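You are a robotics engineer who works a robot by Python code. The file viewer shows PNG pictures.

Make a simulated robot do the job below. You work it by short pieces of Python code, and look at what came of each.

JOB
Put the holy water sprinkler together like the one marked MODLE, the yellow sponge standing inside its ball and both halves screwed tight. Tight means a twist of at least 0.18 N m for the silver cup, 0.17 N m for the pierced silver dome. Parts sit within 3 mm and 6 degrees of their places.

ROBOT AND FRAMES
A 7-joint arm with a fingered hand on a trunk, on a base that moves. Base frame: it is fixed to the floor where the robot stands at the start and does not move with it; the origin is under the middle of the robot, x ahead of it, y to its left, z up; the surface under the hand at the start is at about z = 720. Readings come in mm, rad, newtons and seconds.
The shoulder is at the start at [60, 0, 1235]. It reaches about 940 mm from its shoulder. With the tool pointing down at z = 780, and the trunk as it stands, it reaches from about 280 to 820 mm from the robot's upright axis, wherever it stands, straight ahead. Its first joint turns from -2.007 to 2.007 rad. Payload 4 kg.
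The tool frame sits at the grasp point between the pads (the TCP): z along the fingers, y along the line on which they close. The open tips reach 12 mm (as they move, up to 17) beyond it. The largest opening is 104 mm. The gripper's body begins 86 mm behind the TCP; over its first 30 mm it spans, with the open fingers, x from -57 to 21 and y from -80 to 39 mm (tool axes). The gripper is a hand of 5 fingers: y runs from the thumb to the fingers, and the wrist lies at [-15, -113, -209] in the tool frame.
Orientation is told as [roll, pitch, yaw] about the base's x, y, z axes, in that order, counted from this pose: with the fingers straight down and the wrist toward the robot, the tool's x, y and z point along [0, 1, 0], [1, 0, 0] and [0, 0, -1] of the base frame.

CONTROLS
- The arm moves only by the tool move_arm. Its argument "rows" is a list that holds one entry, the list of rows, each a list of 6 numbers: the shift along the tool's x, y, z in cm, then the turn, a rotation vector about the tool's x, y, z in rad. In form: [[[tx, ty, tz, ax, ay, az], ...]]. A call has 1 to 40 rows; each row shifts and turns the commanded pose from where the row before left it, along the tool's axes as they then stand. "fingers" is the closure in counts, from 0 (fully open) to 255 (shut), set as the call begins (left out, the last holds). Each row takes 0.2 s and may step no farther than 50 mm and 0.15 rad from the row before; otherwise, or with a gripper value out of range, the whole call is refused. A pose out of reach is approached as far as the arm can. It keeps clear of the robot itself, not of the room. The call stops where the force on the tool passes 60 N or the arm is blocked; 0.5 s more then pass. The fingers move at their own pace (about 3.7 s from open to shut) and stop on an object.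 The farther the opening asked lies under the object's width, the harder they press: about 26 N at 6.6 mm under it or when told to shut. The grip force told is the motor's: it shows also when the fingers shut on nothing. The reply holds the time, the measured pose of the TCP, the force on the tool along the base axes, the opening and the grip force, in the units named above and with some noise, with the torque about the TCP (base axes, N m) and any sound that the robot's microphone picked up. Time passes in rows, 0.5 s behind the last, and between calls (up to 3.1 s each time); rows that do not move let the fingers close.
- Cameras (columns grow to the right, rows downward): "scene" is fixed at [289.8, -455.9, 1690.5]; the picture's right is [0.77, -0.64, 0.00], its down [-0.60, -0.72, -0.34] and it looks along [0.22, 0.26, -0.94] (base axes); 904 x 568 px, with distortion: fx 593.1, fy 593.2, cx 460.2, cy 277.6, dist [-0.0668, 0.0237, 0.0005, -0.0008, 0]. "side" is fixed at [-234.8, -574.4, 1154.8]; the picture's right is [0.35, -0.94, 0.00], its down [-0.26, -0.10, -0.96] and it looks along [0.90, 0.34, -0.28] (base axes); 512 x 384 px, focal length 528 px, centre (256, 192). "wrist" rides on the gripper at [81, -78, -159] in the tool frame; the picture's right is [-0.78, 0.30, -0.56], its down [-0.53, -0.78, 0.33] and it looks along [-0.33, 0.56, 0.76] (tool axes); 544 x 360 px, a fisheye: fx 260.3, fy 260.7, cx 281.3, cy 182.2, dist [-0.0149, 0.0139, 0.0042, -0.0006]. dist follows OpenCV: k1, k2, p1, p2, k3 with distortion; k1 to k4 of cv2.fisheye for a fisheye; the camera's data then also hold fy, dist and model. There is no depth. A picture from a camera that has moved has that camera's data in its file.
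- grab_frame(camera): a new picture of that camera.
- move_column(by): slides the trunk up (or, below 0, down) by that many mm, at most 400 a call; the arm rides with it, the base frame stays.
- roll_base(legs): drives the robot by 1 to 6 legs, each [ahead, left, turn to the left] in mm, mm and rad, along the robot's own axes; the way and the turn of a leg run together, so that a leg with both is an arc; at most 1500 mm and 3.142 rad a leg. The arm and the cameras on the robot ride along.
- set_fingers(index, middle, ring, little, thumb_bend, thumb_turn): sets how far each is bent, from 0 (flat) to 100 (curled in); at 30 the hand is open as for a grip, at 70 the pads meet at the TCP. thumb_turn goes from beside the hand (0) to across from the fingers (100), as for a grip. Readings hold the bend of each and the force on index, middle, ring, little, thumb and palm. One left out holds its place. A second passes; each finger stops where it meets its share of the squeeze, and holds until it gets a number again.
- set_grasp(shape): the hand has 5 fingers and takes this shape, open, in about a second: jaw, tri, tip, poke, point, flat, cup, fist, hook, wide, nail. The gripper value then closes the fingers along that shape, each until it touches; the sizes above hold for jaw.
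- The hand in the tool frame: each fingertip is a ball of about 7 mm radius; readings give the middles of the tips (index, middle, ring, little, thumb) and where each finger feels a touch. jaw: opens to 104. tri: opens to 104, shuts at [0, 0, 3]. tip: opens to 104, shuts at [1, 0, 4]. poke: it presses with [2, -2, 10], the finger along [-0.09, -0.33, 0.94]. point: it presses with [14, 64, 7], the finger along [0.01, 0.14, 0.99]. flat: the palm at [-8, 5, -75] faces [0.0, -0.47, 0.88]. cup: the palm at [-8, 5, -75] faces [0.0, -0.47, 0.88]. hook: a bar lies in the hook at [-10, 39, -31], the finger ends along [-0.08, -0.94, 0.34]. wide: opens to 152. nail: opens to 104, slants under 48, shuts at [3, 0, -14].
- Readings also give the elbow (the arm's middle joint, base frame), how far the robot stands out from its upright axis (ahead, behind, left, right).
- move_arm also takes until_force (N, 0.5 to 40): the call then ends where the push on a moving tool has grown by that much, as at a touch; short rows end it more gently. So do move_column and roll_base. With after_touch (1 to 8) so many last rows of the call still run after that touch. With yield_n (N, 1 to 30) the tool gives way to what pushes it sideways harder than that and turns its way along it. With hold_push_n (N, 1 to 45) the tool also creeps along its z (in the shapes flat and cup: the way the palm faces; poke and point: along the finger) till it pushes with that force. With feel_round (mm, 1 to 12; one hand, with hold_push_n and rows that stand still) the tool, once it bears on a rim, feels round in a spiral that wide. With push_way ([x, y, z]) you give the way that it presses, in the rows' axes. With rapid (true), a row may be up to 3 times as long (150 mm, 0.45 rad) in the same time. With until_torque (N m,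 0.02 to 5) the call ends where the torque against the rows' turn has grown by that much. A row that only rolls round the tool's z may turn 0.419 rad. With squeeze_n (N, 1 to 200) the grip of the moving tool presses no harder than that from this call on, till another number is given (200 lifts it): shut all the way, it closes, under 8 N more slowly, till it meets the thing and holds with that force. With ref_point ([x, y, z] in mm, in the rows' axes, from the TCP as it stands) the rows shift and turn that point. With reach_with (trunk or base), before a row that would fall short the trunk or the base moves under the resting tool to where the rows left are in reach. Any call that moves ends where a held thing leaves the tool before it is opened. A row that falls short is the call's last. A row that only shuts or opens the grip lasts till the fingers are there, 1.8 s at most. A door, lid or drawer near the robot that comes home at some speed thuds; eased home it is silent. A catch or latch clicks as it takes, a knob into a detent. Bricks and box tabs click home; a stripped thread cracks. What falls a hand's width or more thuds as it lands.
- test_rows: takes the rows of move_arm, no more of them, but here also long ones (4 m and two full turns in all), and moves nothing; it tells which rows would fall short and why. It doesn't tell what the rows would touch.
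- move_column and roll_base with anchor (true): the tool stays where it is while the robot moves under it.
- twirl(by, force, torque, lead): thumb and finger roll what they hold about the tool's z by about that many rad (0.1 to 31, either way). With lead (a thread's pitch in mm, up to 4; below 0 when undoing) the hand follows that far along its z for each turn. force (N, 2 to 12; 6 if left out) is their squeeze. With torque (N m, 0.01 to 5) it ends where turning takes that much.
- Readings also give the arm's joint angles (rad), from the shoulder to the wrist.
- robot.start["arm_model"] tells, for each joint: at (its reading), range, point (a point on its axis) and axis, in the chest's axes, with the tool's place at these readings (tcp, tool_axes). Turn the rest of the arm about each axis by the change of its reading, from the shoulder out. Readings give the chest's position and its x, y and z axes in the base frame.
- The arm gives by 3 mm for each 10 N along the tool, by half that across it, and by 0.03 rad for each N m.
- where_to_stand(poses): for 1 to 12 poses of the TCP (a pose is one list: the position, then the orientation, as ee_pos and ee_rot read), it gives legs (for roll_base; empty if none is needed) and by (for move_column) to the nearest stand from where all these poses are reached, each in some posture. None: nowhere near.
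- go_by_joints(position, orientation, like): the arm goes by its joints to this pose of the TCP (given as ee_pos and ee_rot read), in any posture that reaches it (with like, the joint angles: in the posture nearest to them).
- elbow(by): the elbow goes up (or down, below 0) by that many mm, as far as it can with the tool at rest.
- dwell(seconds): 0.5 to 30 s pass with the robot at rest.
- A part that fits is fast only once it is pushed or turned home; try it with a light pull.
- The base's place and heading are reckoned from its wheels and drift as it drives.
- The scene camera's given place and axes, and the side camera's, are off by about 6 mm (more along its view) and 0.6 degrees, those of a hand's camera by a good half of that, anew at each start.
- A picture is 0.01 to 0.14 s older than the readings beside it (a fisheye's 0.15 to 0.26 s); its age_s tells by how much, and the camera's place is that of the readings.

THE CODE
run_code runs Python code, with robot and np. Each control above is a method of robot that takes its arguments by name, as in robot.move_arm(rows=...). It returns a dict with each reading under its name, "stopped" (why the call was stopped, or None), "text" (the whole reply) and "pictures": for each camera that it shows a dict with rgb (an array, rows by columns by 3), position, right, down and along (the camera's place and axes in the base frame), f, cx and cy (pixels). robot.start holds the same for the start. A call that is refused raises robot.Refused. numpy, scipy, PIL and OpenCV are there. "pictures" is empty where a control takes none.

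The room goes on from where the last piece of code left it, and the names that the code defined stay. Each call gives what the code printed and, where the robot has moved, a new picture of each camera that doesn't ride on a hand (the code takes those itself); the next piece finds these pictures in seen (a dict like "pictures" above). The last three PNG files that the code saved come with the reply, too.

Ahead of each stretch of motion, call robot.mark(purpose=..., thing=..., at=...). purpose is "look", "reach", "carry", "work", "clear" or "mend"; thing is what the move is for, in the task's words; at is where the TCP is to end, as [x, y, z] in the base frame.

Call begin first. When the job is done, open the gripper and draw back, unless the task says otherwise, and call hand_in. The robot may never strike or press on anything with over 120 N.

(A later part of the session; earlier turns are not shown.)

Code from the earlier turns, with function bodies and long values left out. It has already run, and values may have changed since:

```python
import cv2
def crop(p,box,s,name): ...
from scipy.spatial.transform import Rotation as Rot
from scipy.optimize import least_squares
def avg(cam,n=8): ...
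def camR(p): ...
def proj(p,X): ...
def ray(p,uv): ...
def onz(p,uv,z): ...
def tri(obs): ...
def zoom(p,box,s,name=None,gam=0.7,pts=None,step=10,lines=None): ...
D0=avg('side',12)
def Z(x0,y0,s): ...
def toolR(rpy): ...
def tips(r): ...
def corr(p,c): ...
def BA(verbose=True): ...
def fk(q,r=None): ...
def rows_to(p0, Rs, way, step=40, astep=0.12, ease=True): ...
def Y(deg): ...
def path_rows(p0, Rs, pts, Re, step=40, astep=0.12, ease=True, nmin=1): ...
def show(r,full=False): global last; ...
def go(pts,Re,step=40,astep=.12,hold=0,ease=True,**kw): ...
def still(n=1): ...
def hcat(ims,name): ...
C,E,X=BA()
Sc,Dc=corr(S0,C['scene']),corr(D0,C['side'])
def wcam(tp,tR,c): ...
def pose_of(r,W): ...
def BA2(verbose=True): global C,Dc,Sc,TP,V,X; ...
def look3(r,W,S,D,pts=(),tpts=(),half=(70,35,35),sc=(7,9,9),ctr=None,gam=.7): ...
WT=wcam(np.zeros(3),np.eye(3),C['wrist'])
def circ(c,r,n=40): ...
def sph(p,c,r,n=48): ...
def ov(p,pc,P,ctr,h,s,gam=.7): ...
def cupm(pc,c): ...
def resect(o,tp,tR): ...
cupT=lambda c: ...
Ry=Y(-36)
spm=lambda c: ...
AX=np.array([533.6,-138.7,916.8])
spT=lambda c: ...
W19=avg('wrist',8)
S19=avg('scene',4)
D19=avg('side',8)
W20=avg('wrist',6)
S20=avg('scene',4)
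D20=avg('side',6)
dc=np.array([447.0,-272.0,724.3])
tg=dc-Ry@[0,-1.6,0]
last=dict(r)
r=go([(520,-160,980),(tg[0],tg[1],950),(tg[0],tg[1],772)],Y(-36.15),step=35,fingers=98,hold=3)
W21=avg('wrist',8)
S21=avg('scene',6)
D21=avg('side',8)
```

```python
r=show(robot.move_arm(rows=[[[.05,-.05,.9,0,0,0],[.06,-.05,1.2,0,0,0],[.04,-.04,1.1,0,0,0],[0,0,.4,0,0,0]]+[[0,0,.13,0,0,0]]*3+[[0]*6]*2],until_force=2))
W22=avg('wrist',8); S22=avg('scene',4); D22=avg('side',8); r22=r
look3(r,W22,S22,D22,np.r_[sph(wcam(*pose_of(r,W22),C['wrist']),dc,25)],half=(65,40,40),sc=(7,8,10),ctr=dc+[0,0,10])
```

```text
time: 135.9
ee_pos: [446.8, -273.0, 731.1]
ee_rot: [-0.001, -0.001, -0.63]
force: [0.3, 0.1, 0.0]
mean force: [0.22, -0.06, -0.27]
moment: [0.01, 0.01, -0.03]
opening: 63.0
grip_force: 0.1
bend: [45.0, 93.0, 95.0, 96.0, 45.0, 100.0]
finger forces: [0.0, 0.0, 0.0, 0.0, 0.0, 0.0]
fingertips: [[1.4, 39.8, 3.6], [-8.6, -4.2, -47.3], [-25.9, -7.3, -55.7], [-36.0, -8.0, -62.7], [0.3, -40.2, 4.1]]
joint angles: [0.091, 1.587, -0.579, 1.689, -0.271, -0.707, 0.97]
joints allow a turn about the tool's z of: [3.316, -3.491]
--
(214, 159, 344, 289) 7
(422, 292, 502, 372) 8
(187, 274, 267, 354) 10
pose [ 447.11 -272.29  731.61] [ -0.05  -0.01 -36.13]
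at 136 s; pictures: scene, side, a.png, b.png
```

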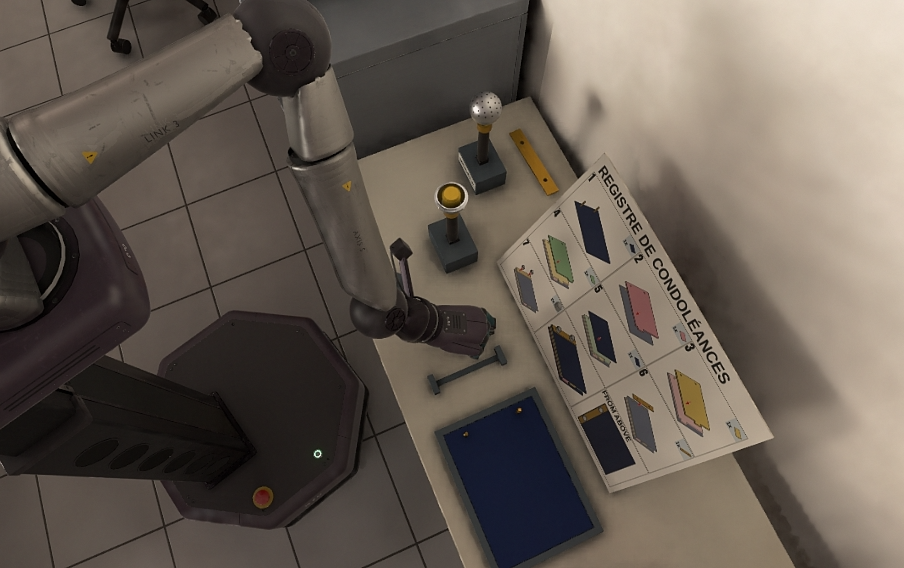

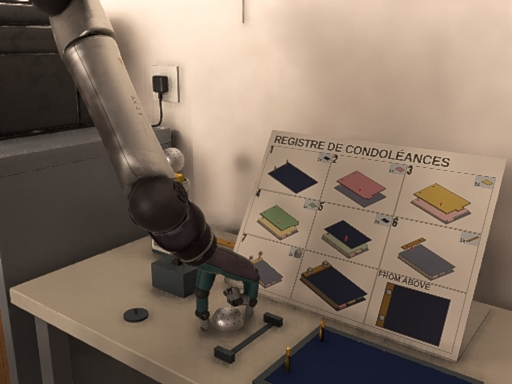

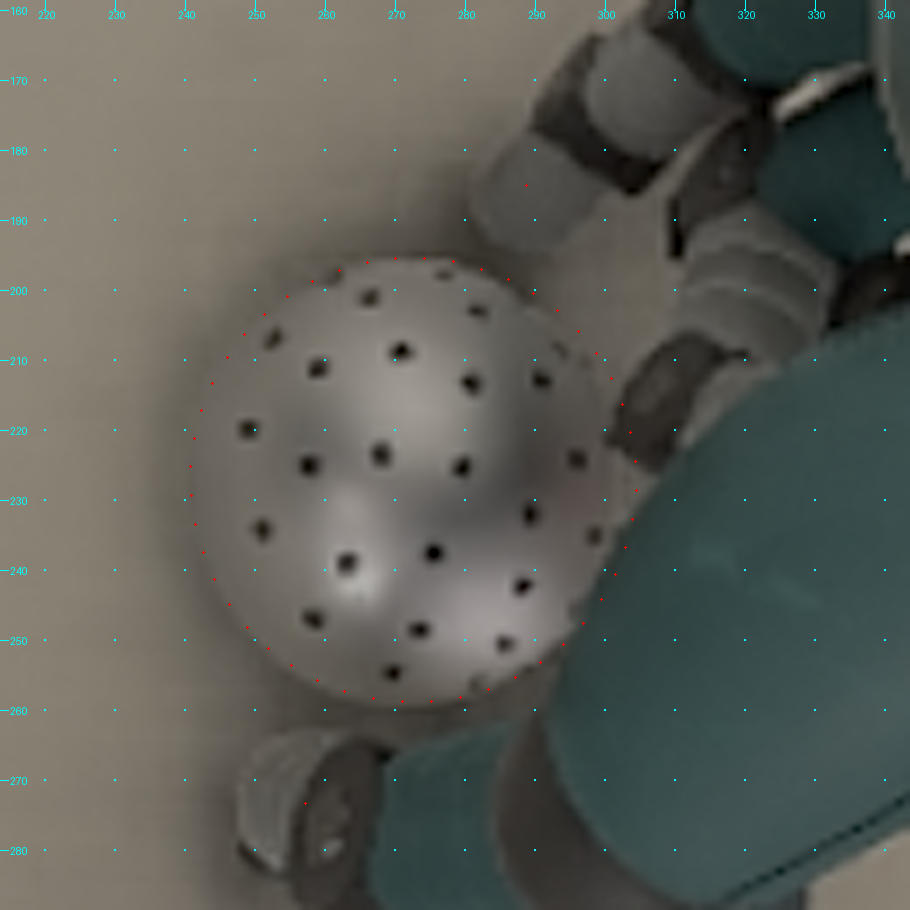

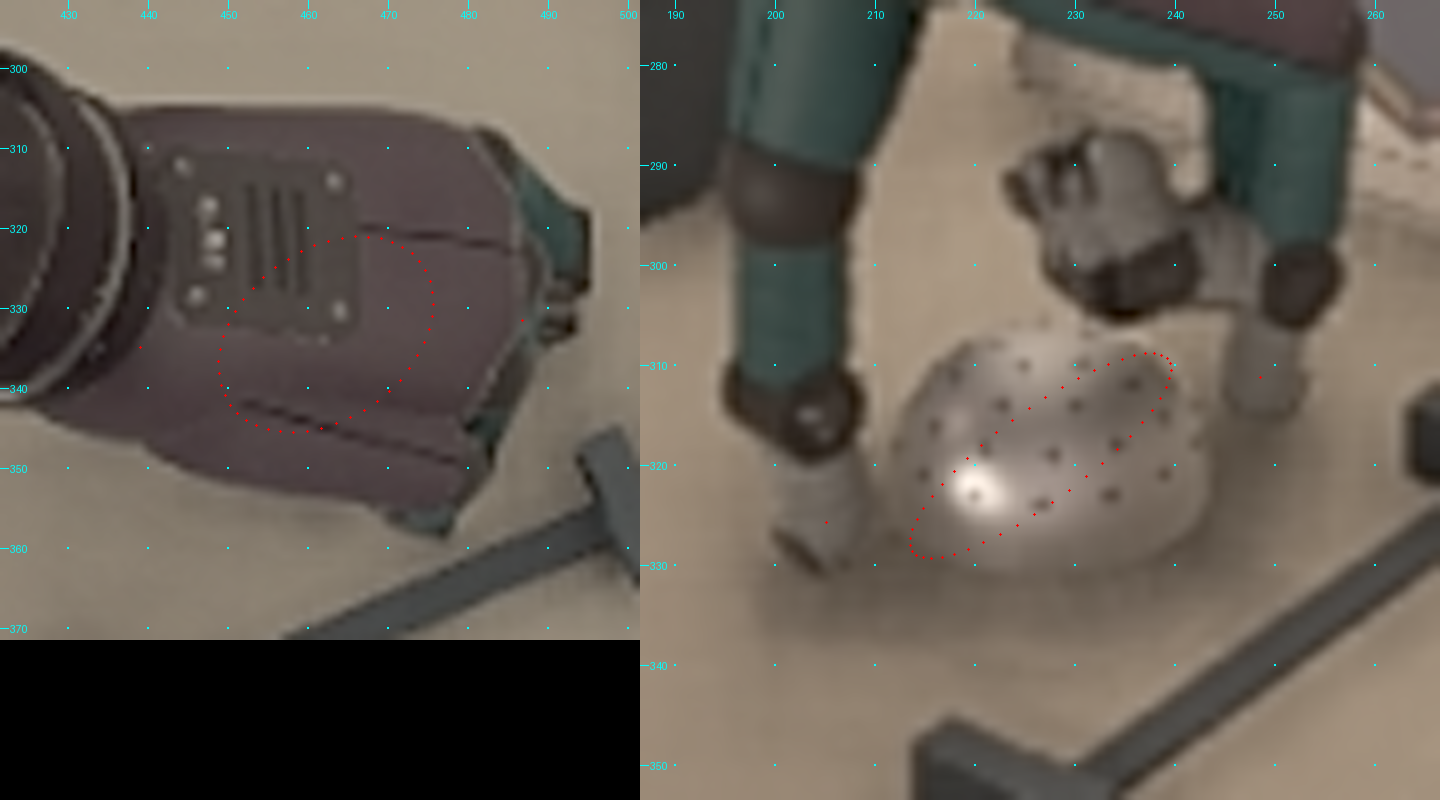

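```python
r=show(robot.move_arm(rows=[[[0]*6]],fingers=255,squeeze_n=8))
W23=avg('wrist',8); S23=avg('scene',4); D23=avg('side',8); r23=r
look3(r,W23,S23,D23,np.r_[sph(wcam(*pose_of(r,W23),C['wrist']),dc,25)],half=(65,40,40),sc=(7,8,10),ctr=dc+[0,0,10])
```

```text
time: 137.8
ee_pos: [447.1, -272.9, 731.3]
ee_rot: [-0.001, -0.001, -0.63]
force: [0.0, -1.0, 0.2]
mean force: [0.17, 0.11, 0.1]
moment: [-0.01, 0.02, 0.02]
opening: 43.7
grip_force: 8.4
bend: [54.0, 98.0, 100.0, 100.0, 52.0, 100.0]
finger forces: [7.3, 0.1, 0.1, 0.0, 6.7, 0.0]
fingertips: [[0.0, 27.4, 3.6], [-7.4, -3.7, -54.9], [-25.0, -6.8, -62.4], [-36.3, -6.9, -67.8], [0.4, -30.6, 2.8]]
touch: [[-1.5, 23.0, 5.1], -, -, -, [0.8, -25.9, 5.0]]
joint angles: [0.091, 1.587, -0.579, 1.689, -0.271, -0.707, 0.97]
joints allow a turn about the tool's z of: [3.316, -3.491]
--
(214, 160, 344, 290) 7
(422, 292, 502, 372) 8
(187, 274, 267, 354) 10
pose [ 447.43 -272.22  731.79] [ -0.05  -0.03 -36.11]
at 138 s; pictures: scene, side, a.png, b.png
```

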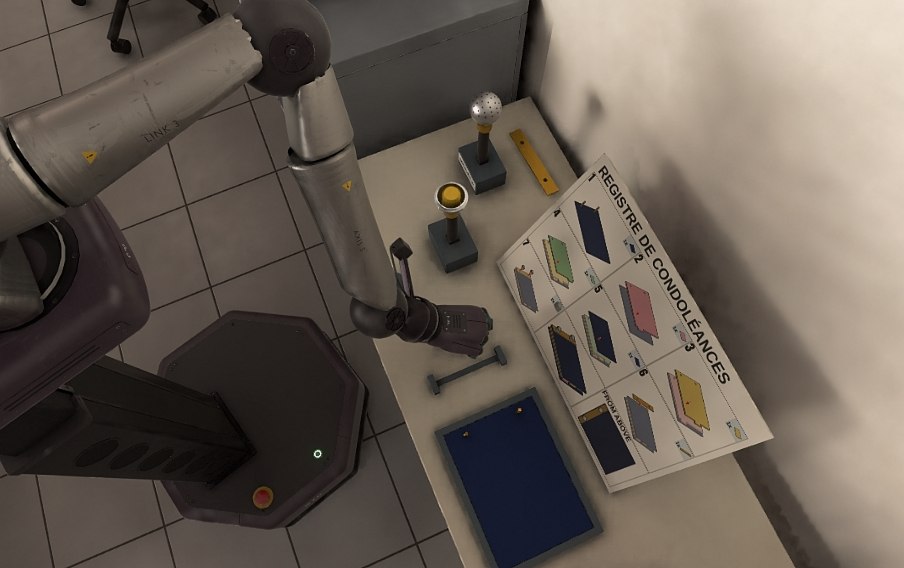

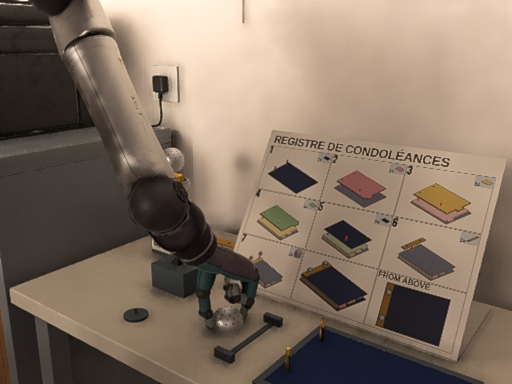

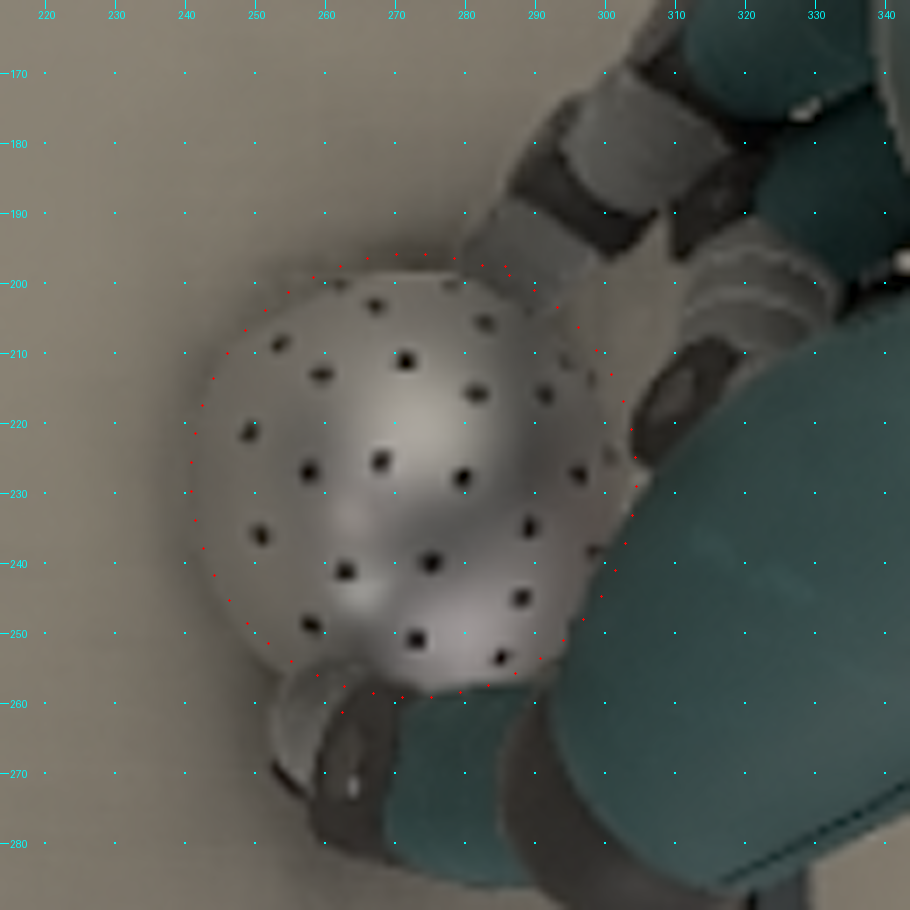

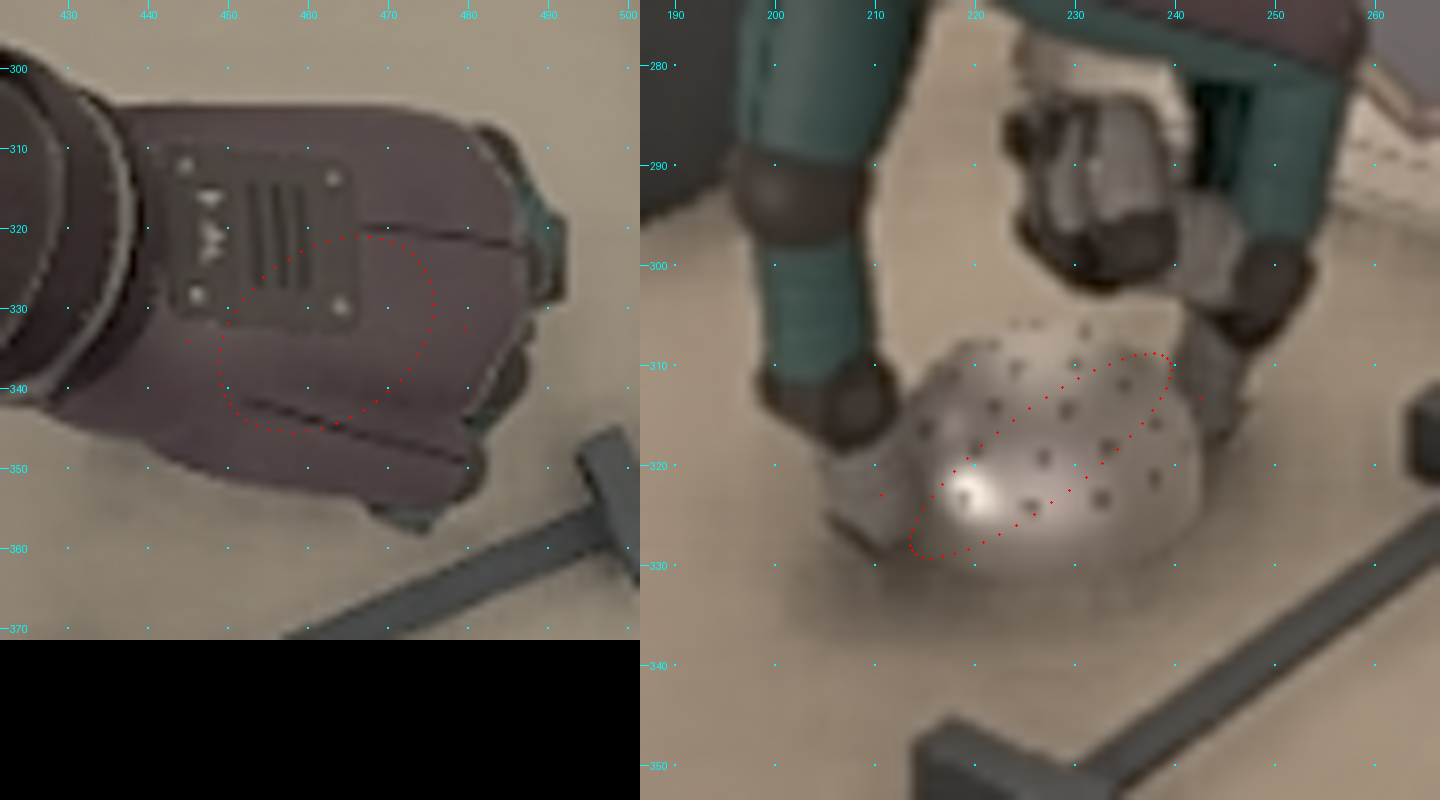

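```python
def dots(W,c=(273,229),R=27):
    g=cv2.cvtColor(W['rgb'],cv2.COLOR_RGB2GRAY).astype(np.float32)
    d=cv2.GaussianBlur(g,(0,0),3)/np.maximum(cv2.GaussianBlur(g,(0,0),.8),1)-1
    m=(d==cv2.dilate(d,np.ones((5,5))))&(d>.3); out=[]
    for v,u in zip(*np.nonzero(m)):
        if np.hypot(u-c[0],v-c[1])<R:
            w=np.clip(d[v-2:v+3,u-2:u+3],0,None); yy,xx=np.mgrid[-2:3,-2:3]; out.append((u+(w*xx).sum()/w.sum(),v+(w*yy).sum()/w.sum()))
    return np.array(out)
def dshift(A,B):
    a,b=dots(A),dots(B); return np.array([b[np.argmin(np.linalg.norm(b-q,axis=1))]-q for q in a])
tg=AX-Ry@[-0.2,-2.0,0]
robot.mark(purpose='carry',thing='pierced silver dome',at=[float(tg[0]),float(tg[1]),930])
r=show(robot.move_arm(rows=[[[0,0,-.3,0,0,0],[0,0,-.6,0,0,0],[0,0,-.8,0,0,0]]]))
Wq=avg('wrist',4); sh=dshift(W23,Wq); print(sh.mean(0),np.abs(sh).max())
if r['finger forces'][0]>4 and np.abs(np.median(sh,0)).max()<1.0:
    last=dict(r); last['ee_pos']=[447.3,-272.6,748.6]; last['ee_rot']=[0,-0.001,-0.6305]
    r=go([(449,-270,900),(490,-205,995),(tg[0],tg[1],955)],Y(-36.12),step=30,hold=3)
W24=avg('wrist',8); S24=avg('scene',4); D24=avg('side',8); r24=r
sh=dshift(W23,W24); print(sh.mean(0),np.abs(sh).max(),tg)
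look3(r,W24,S24,D24,np.r_[circ(AX,25),circ(AX+[0,0,4],22)],circ([-.2,-2,10.3],25),half=(65,40,40),sc=(7,8,10),ctr=AX+[0,0,20])
```

```text
time: 138.9
ee_pos: [445.1, -272.2, 748.2]
ee_rot: [-0.001, -0.001, -0.63]
force: [0.6, 0.7, -0.2]
moment: [-0.01, -0.01, -0.03]
opening: 43.2
grip_force: 8.1
bend: [54.0, 100.0, 100.0, 100.0, 52.0, 100.0]
finger forces: [6.8, 0.0, 0.0, 0.0, 6.8, 0.1]
fingertips: [[0.0, 27.4, 3.6], [-8.7, -3.4, -57.7], [-25.9, -5.6, -64.8], [-36.9, -6.5, -70.4], [0.4, -30.6, 2.8]]
touch: [[-1.4, 22.3, 6.4], -, -, -, [1.3, -26.6, 5.1]]
joint angles: [0.089, 1.541, -0.585, 1.73, -0.295, -0.71, 0.97]
joints allow a turn about the tool's z of: [3.316, -3.84]
--
[-0.6  -0.24] 9.732683596144739
time: 142.4
ee_pos: [535.2, -138.5, 957.0]
ee_rot: [-0.001, -0.001, -0.63]
force: [-0.1, -0.5, -0.4]
mean force: [0.08, -0.15, -0.66]
moment: [0.02, -0.02, -0.01]
opening: 42.4
grip_force: 8.3
bend: [54.0, 100.0, 100.0, 100.0, 52.0, 100.0]
finger forces: [6.5, 0.0, 0.1, 0.0, 6.4, 0.0]
fingertips: [[0.6, 27.4, 4.2], [-8.7, -3.4, -57.7], [-25.1, -3.6, -65.0], [-36.9, -6.5, -70.4], [-1.4, -30.7, 2.6]]
touch: [[-1.4, 22.9, 5.2], -, -, -, [-0.5, -26.7, 4.6]]
joint angles: [-0.29, 0.894, -0.616, 1.965, -0.52, -0.204, 1.176]
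joints allow a turn about the tool's z of: [3.142, -6.283]
--
[-0.47  0.16] 9.531442516801064 [ 535.34 -139.71  916.8 ]
(200, 166, 330, 296) 7
(411, 150, 491, 230) 8
(134, 130, 214, 210) 10
pose [ 535.49 -138.57  956.31] [ -0.09  -0.08 -36.09]
at 142 s; pictures: scene, side, a.png, b.png
```

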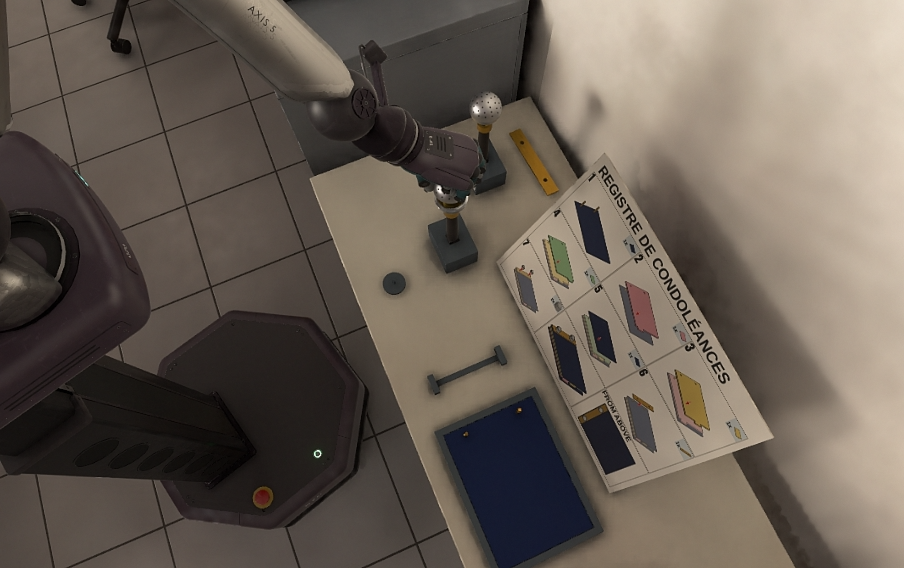

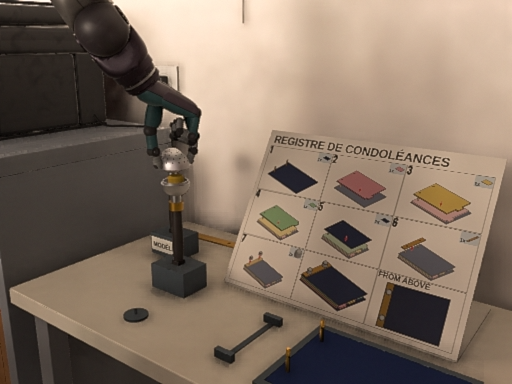

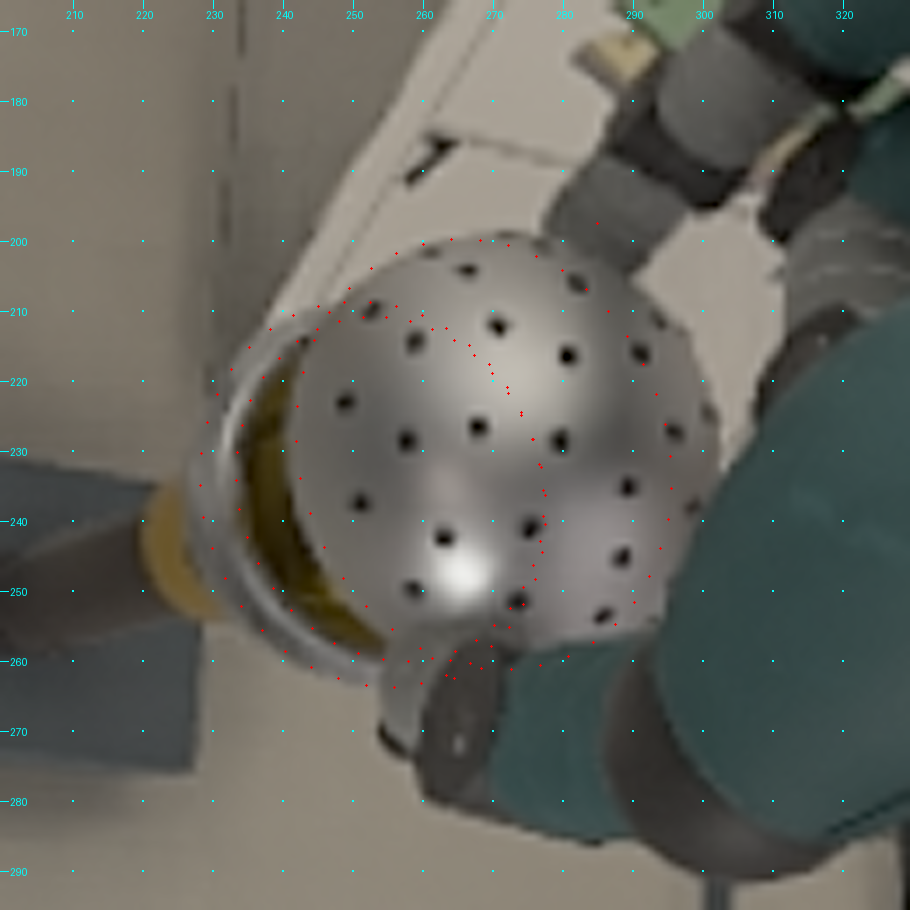

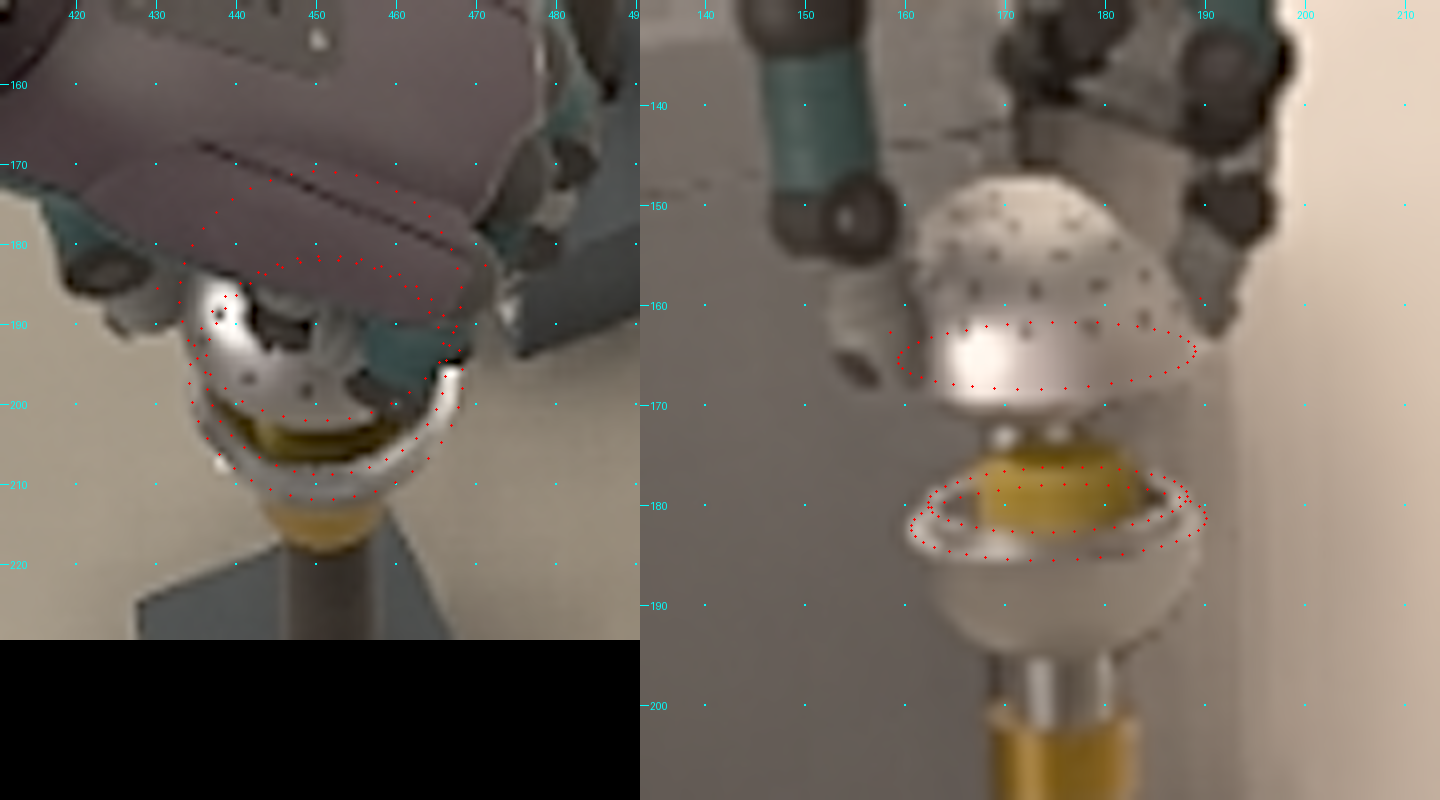

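```python
c0=np.array([0.6,-0.8,7.3])
def on_sphere(uv,c,R=25.):
    v=ray(WT,uv); o=WT['position']-c; b=o@v; t=-b-np.sqrt(b*b-(o@o-R*R)); return o+t*v
dA=dots(W22,(272,227),27); M=np.array([on_sphere(q,c0) for q in dA])
def dome_pose(W,x0=np.zeros(6)):
    b=dots(W,(272,229),30); x=x0.copy()
    for it in range(3):
        pr=proj(WT,Rot.from_rotvec(x[3:]).apply(M)+c0+x[:3]); idx=[np.argmin(np.linalg.norm(b-q,axis=1)) for q in pr]; ok=np.linalg.norm(b[idx]-pr,axis=1)<(5 if it==0 else 1.5)
        s=least_squares(lambda x:np.r_[((proj(WT,Rot.from_rotvec(x[3:]).apply(M[ok])+c0+x[:3])-b[idx][ok])/.15).ravel(),x[:3]/3],x); x=s.x
    sd=np.sqrt(np.diag(np.linalg.inv(s.jac.T@s.jac)))
    print(ok.sum(),'centre',c0+x[:3],'rot deg',np.degrees(x[3:]),'sd',sd[:3],np.degrees(sd[3:]),'rms',np.sqrt(np.mean(s.fun**2))); return x
for W in (W23,Wq,W24): dome_pose(W)
tp,tR=pose_of(r24,W24); print('cup in tool',tR.T@(AX-tp))
hcat([zoom(D24,(150,140,200,200),13),zoom(D0,(150,140,200,200),13)],'a.png')
```

```text
18 centre [-0.47 -2.76  7.08] rot deg [ 0.04 -0.44  2.38] sd [0.19 0.23 0.29] [0.43 0.46 0.28] rms 0.7115578556125959
18 centre [-0.43 -2.82  7.46] rot deg [ 0.63 -0.19  2.45] sd [0.2  0.23 0.29] [0.43 0.46 0.28] rms 0.7691791896234361
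18 centre [-0.71 -2.4   7.34] rot deg [-1.15 -1.09 -0.28] sd [0.2  0.22 0.3 ] [0.44 0.47 0.28] rms 0.7139564103935707
cup in tool [-1.16 -1.51 39.5 ]
at 142 s; pictures: a.png
```

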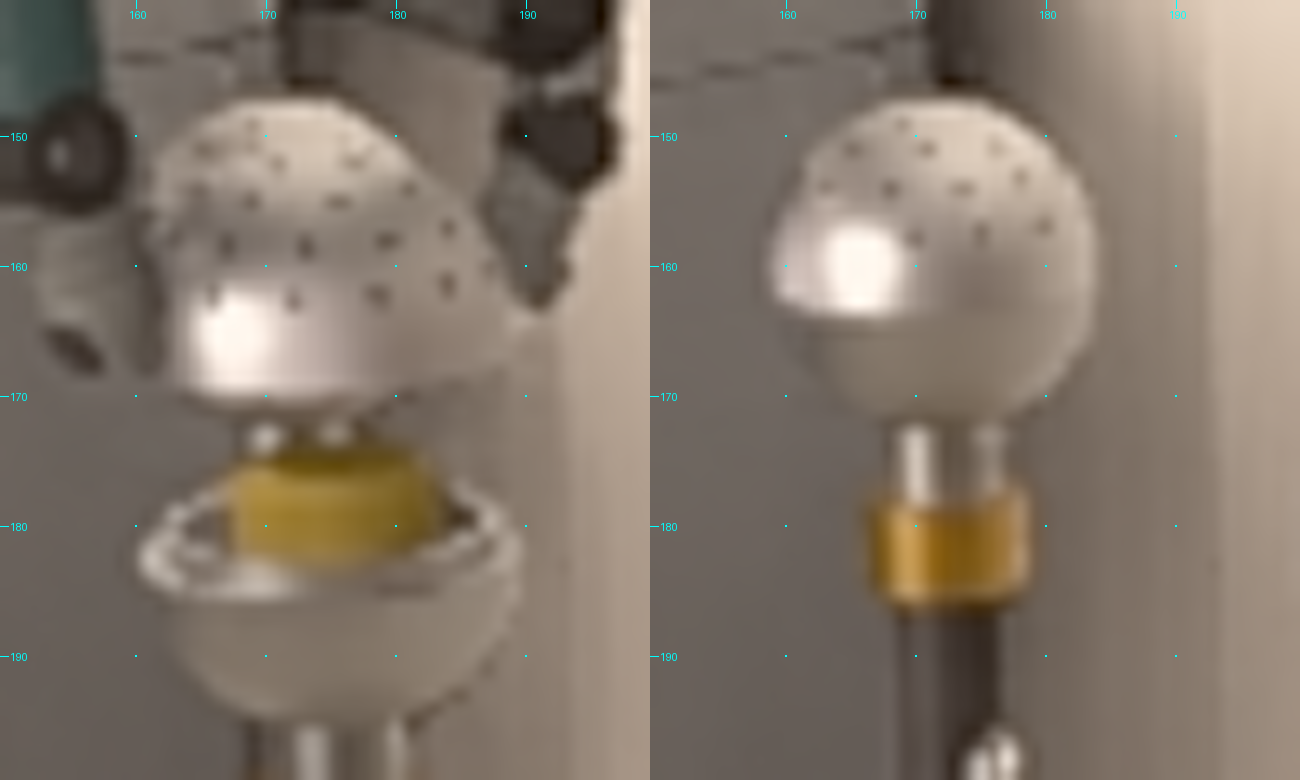

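```python
k=[-.01,.027,.6,np.radians(1.0)/3,np.radians(.8)/3,0]
k[0]-=0.008; k[1]+=0.010   # keep the way vertical while the tool leans
rows=[list(map(float,k))]*3+[[-.002,.0025,.15,0,0,0]]*9
r=show(robot.move_arm(rows=[rows],until_force=2.0,ref_point=[-.7,-2.4,9]))
W25=avg('wrist',8); S25=avg('scene',4); D25=avg('side',12); r25=r
dome_pose(W25)
look3(r,W25,S25,D25,np.r_[circ(AX,25)],half=(65,40,40),sc=(7,8,10),ctr=AX+[0,0,5])
hcat([zoom(D24,(150,155,200,212),12),zoom(D25,(150,155,200,212),12)],'c.png')
```

```text
time: 144.5
ee_pos: [537.0, -139.3, 934.1]
ee_rot: [0.013, 0.011, -0.632]
force: [0.1, 0.9, 1.2]
moment: [-0.02, -0.01, 0.0]
opening: 41.7
grip_force: 8.4
bend: [55.0, 100.0, 100.0, 100.0, 54.0, 100.0]
finger forces: [5.8, 0.0, 0.0, 0.1, 5.5, 0.1]
fingertips: [[1.0, 26.2, 3.9], [-8.7, -3.4, -57.7], [-25.1, -3.6, -65.0], [-36.9, -6.5, -70.4], [-0.9, -29.9, 3.7]]
touch: [[-0.4, 21.5, 5.9], -, -, -, [0.4, -24.5, 4.6]]
joint angles: [-0.26, 0.953, -0.592, 1.941, -0.501, -0.243, 1.178]
joints allow a turn about the tool's z of: [3.142, -6.283]
stopped in row 8: the force on the tool changed by as much as was asked; the commanded pose now lies on the row's line, as far along as the tool got
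--
18 centre [-0.39 -2.52  9.08] rot deg [-1.71 -1.23  3.49] sd [0.19 0.23 0.31] [0.44 0.47 0.28] rms 0.742943408563395
(204, 167, 334, 297) 7
(411, 154, 491, 234) 8
(135, 138, 215, 218) 10
pose [ 536.81 -139.99  934.38] [  0.76   0.67 -36.16]
at 145 s; pictures: scene, side, a.png, b.png, c.png
```

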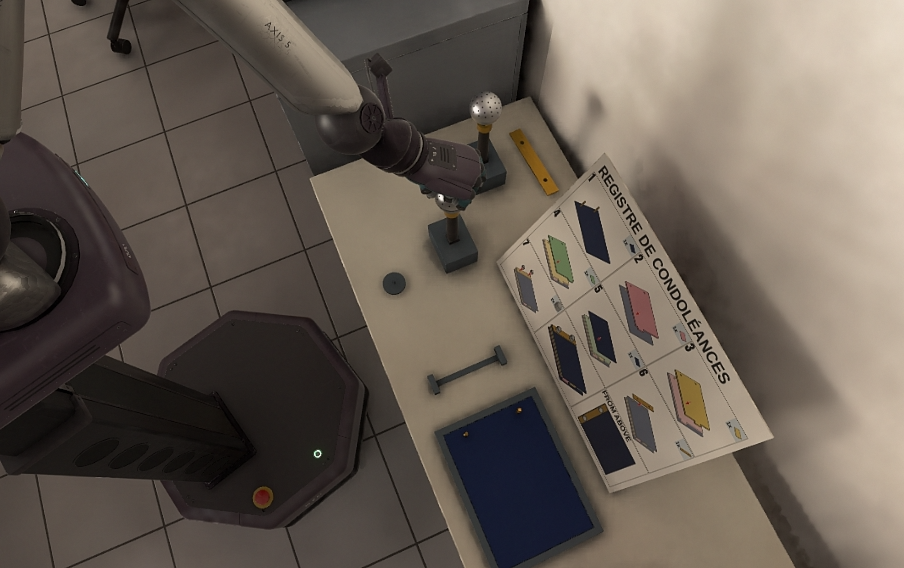

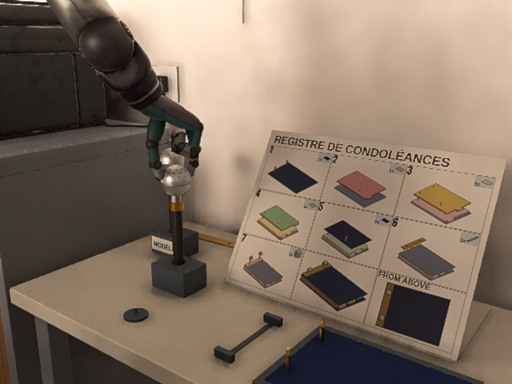

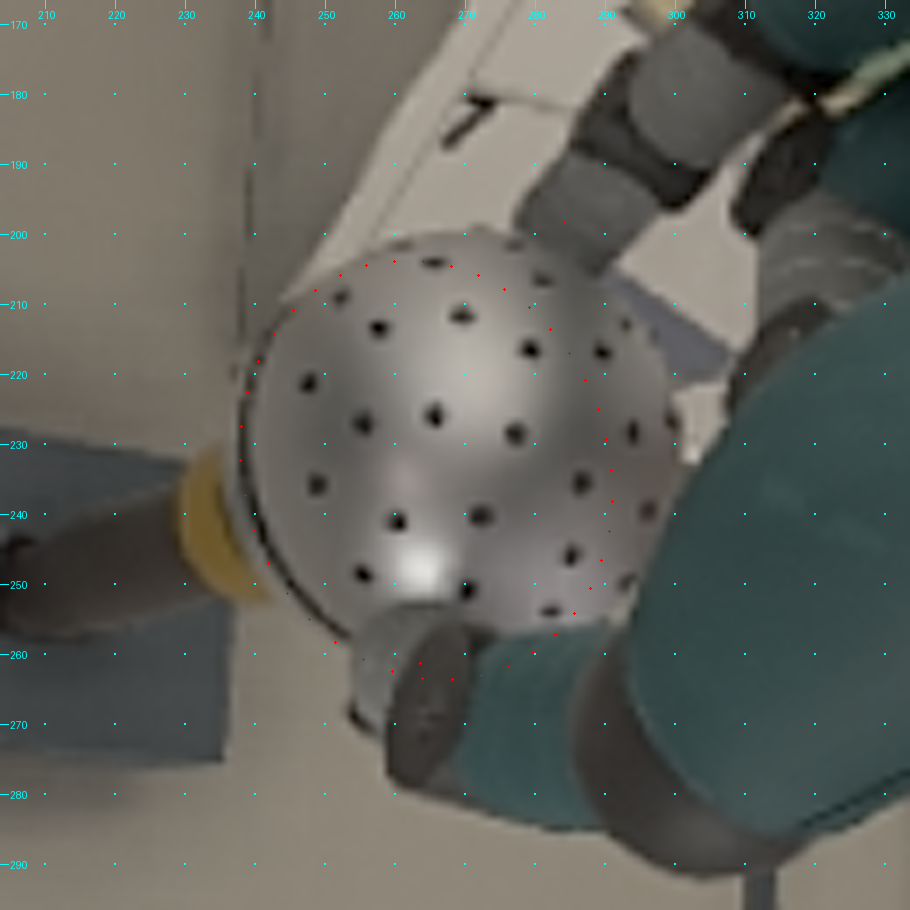

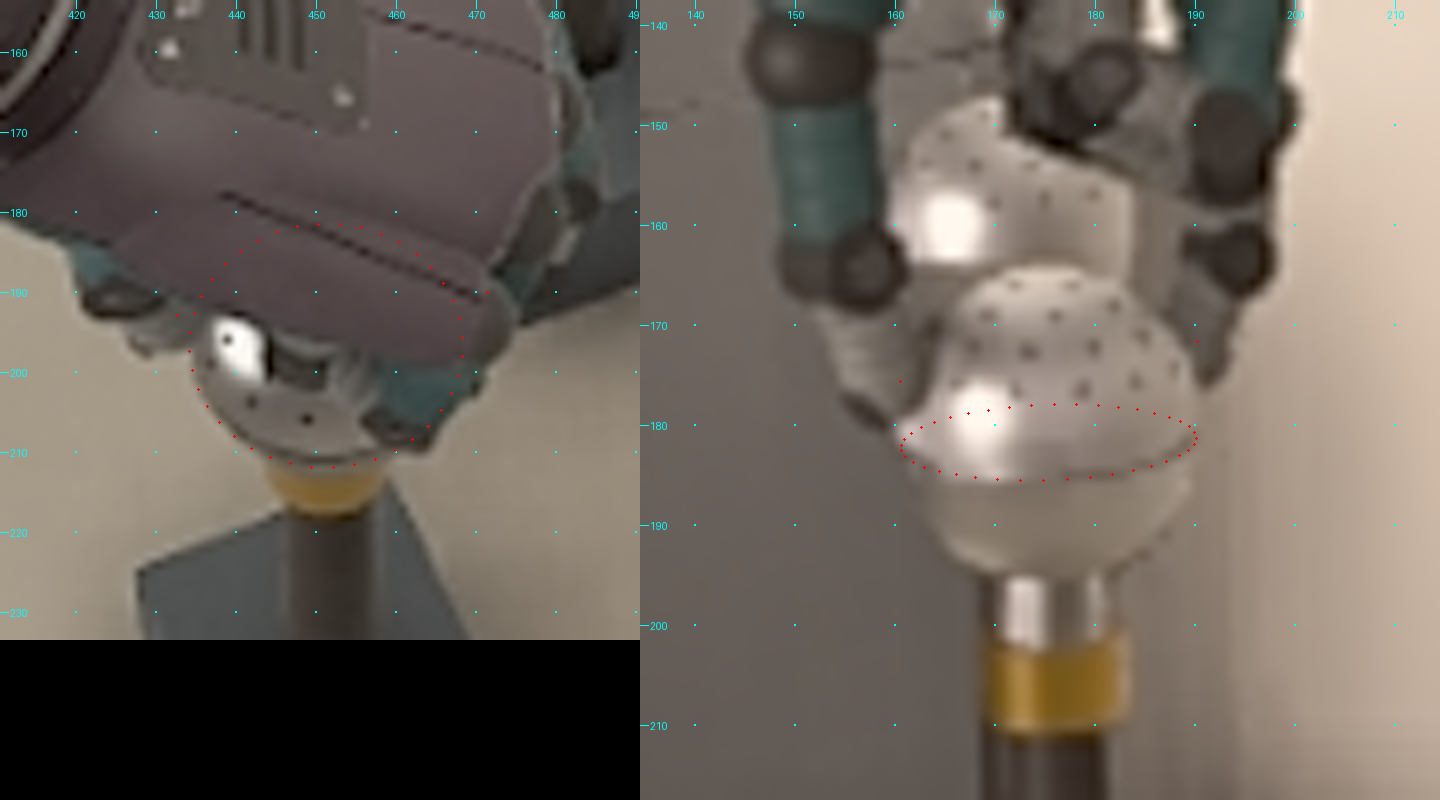

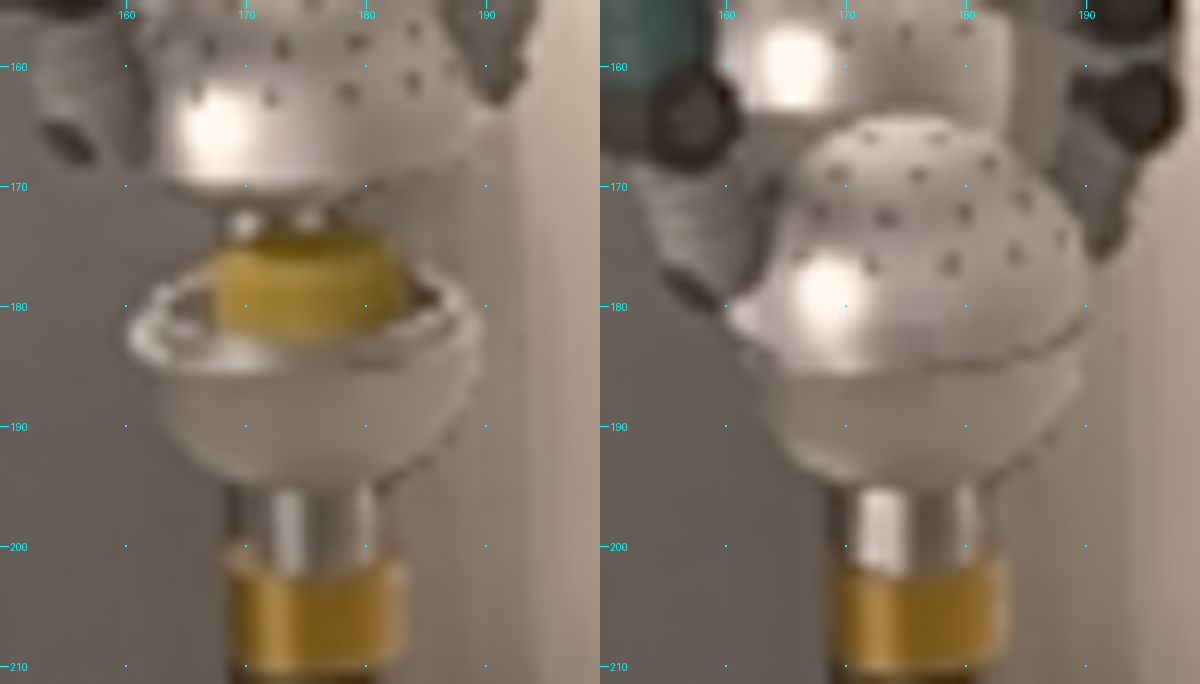

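```python
robot.mark(purpose='work',thing='screw the pierced silver dome tight',at=[535.5,-139.7,927])
Rn=toolR([0.013,0.0115,-0.631]); dv=Rot.from_matrix(Rn.T@Y(-36.15)).as_rotvec()
k=[float(v) for v in np.r_[-.025,-.035,.24,dv/2]]
r=show(robot.move_arm(rows=[[[0]*6,[0,0,.002,0,0,0],k,k]],fingers=124))
W26=avg('wrist',6); S26=avg('scene',4); D26=avg('side',10); r26=r
look3(r,W26,S26,D26,np.r_[circ(AX,25)],half=(65,40,40),sc=(7,8,10),ctr=AX+[0,0,5])
```

```text
time: 146.5
ee_pos: [534.2, -139.3, 929.0]
ee_rot: [-0.003, 0.001, -0.631]
force: [0.5, 0.0, -0.8]
moment: [0.01, -0.02, -0.01]
opening: 53.7
grip_force: 0.0
bend: [49.0, 93.0, 95.0, 96.0, 49.0, 100.0]
finger forces: [0.1, 0.0, 0.0, 0.1, 0.1, 0.1]
fingertips: [[1.4, 33.5, 4.5], [-8.7, -3.0, -47.0], [-25.3, -7.0, -55.0], [-36.0, -9.5, -62.0], [-0.6, -34.4, 2.9]]
joint angles: [-0.295, 0.983, -0.621, 1.943, -0.468, -0.255, 1.175]
joints allow a turn about the tool's z of: [3.142, -6.283]
--
(207, 163, 337, 293) 7
(411, 154, 491, 234) 8
(135, 138, 215, 218) 10
pose [ 535.27 -139.3   928.73] [ -0.18   0.04 -36.1 ]
at 146 s; pictures: scene, side, a.png, b.png
```

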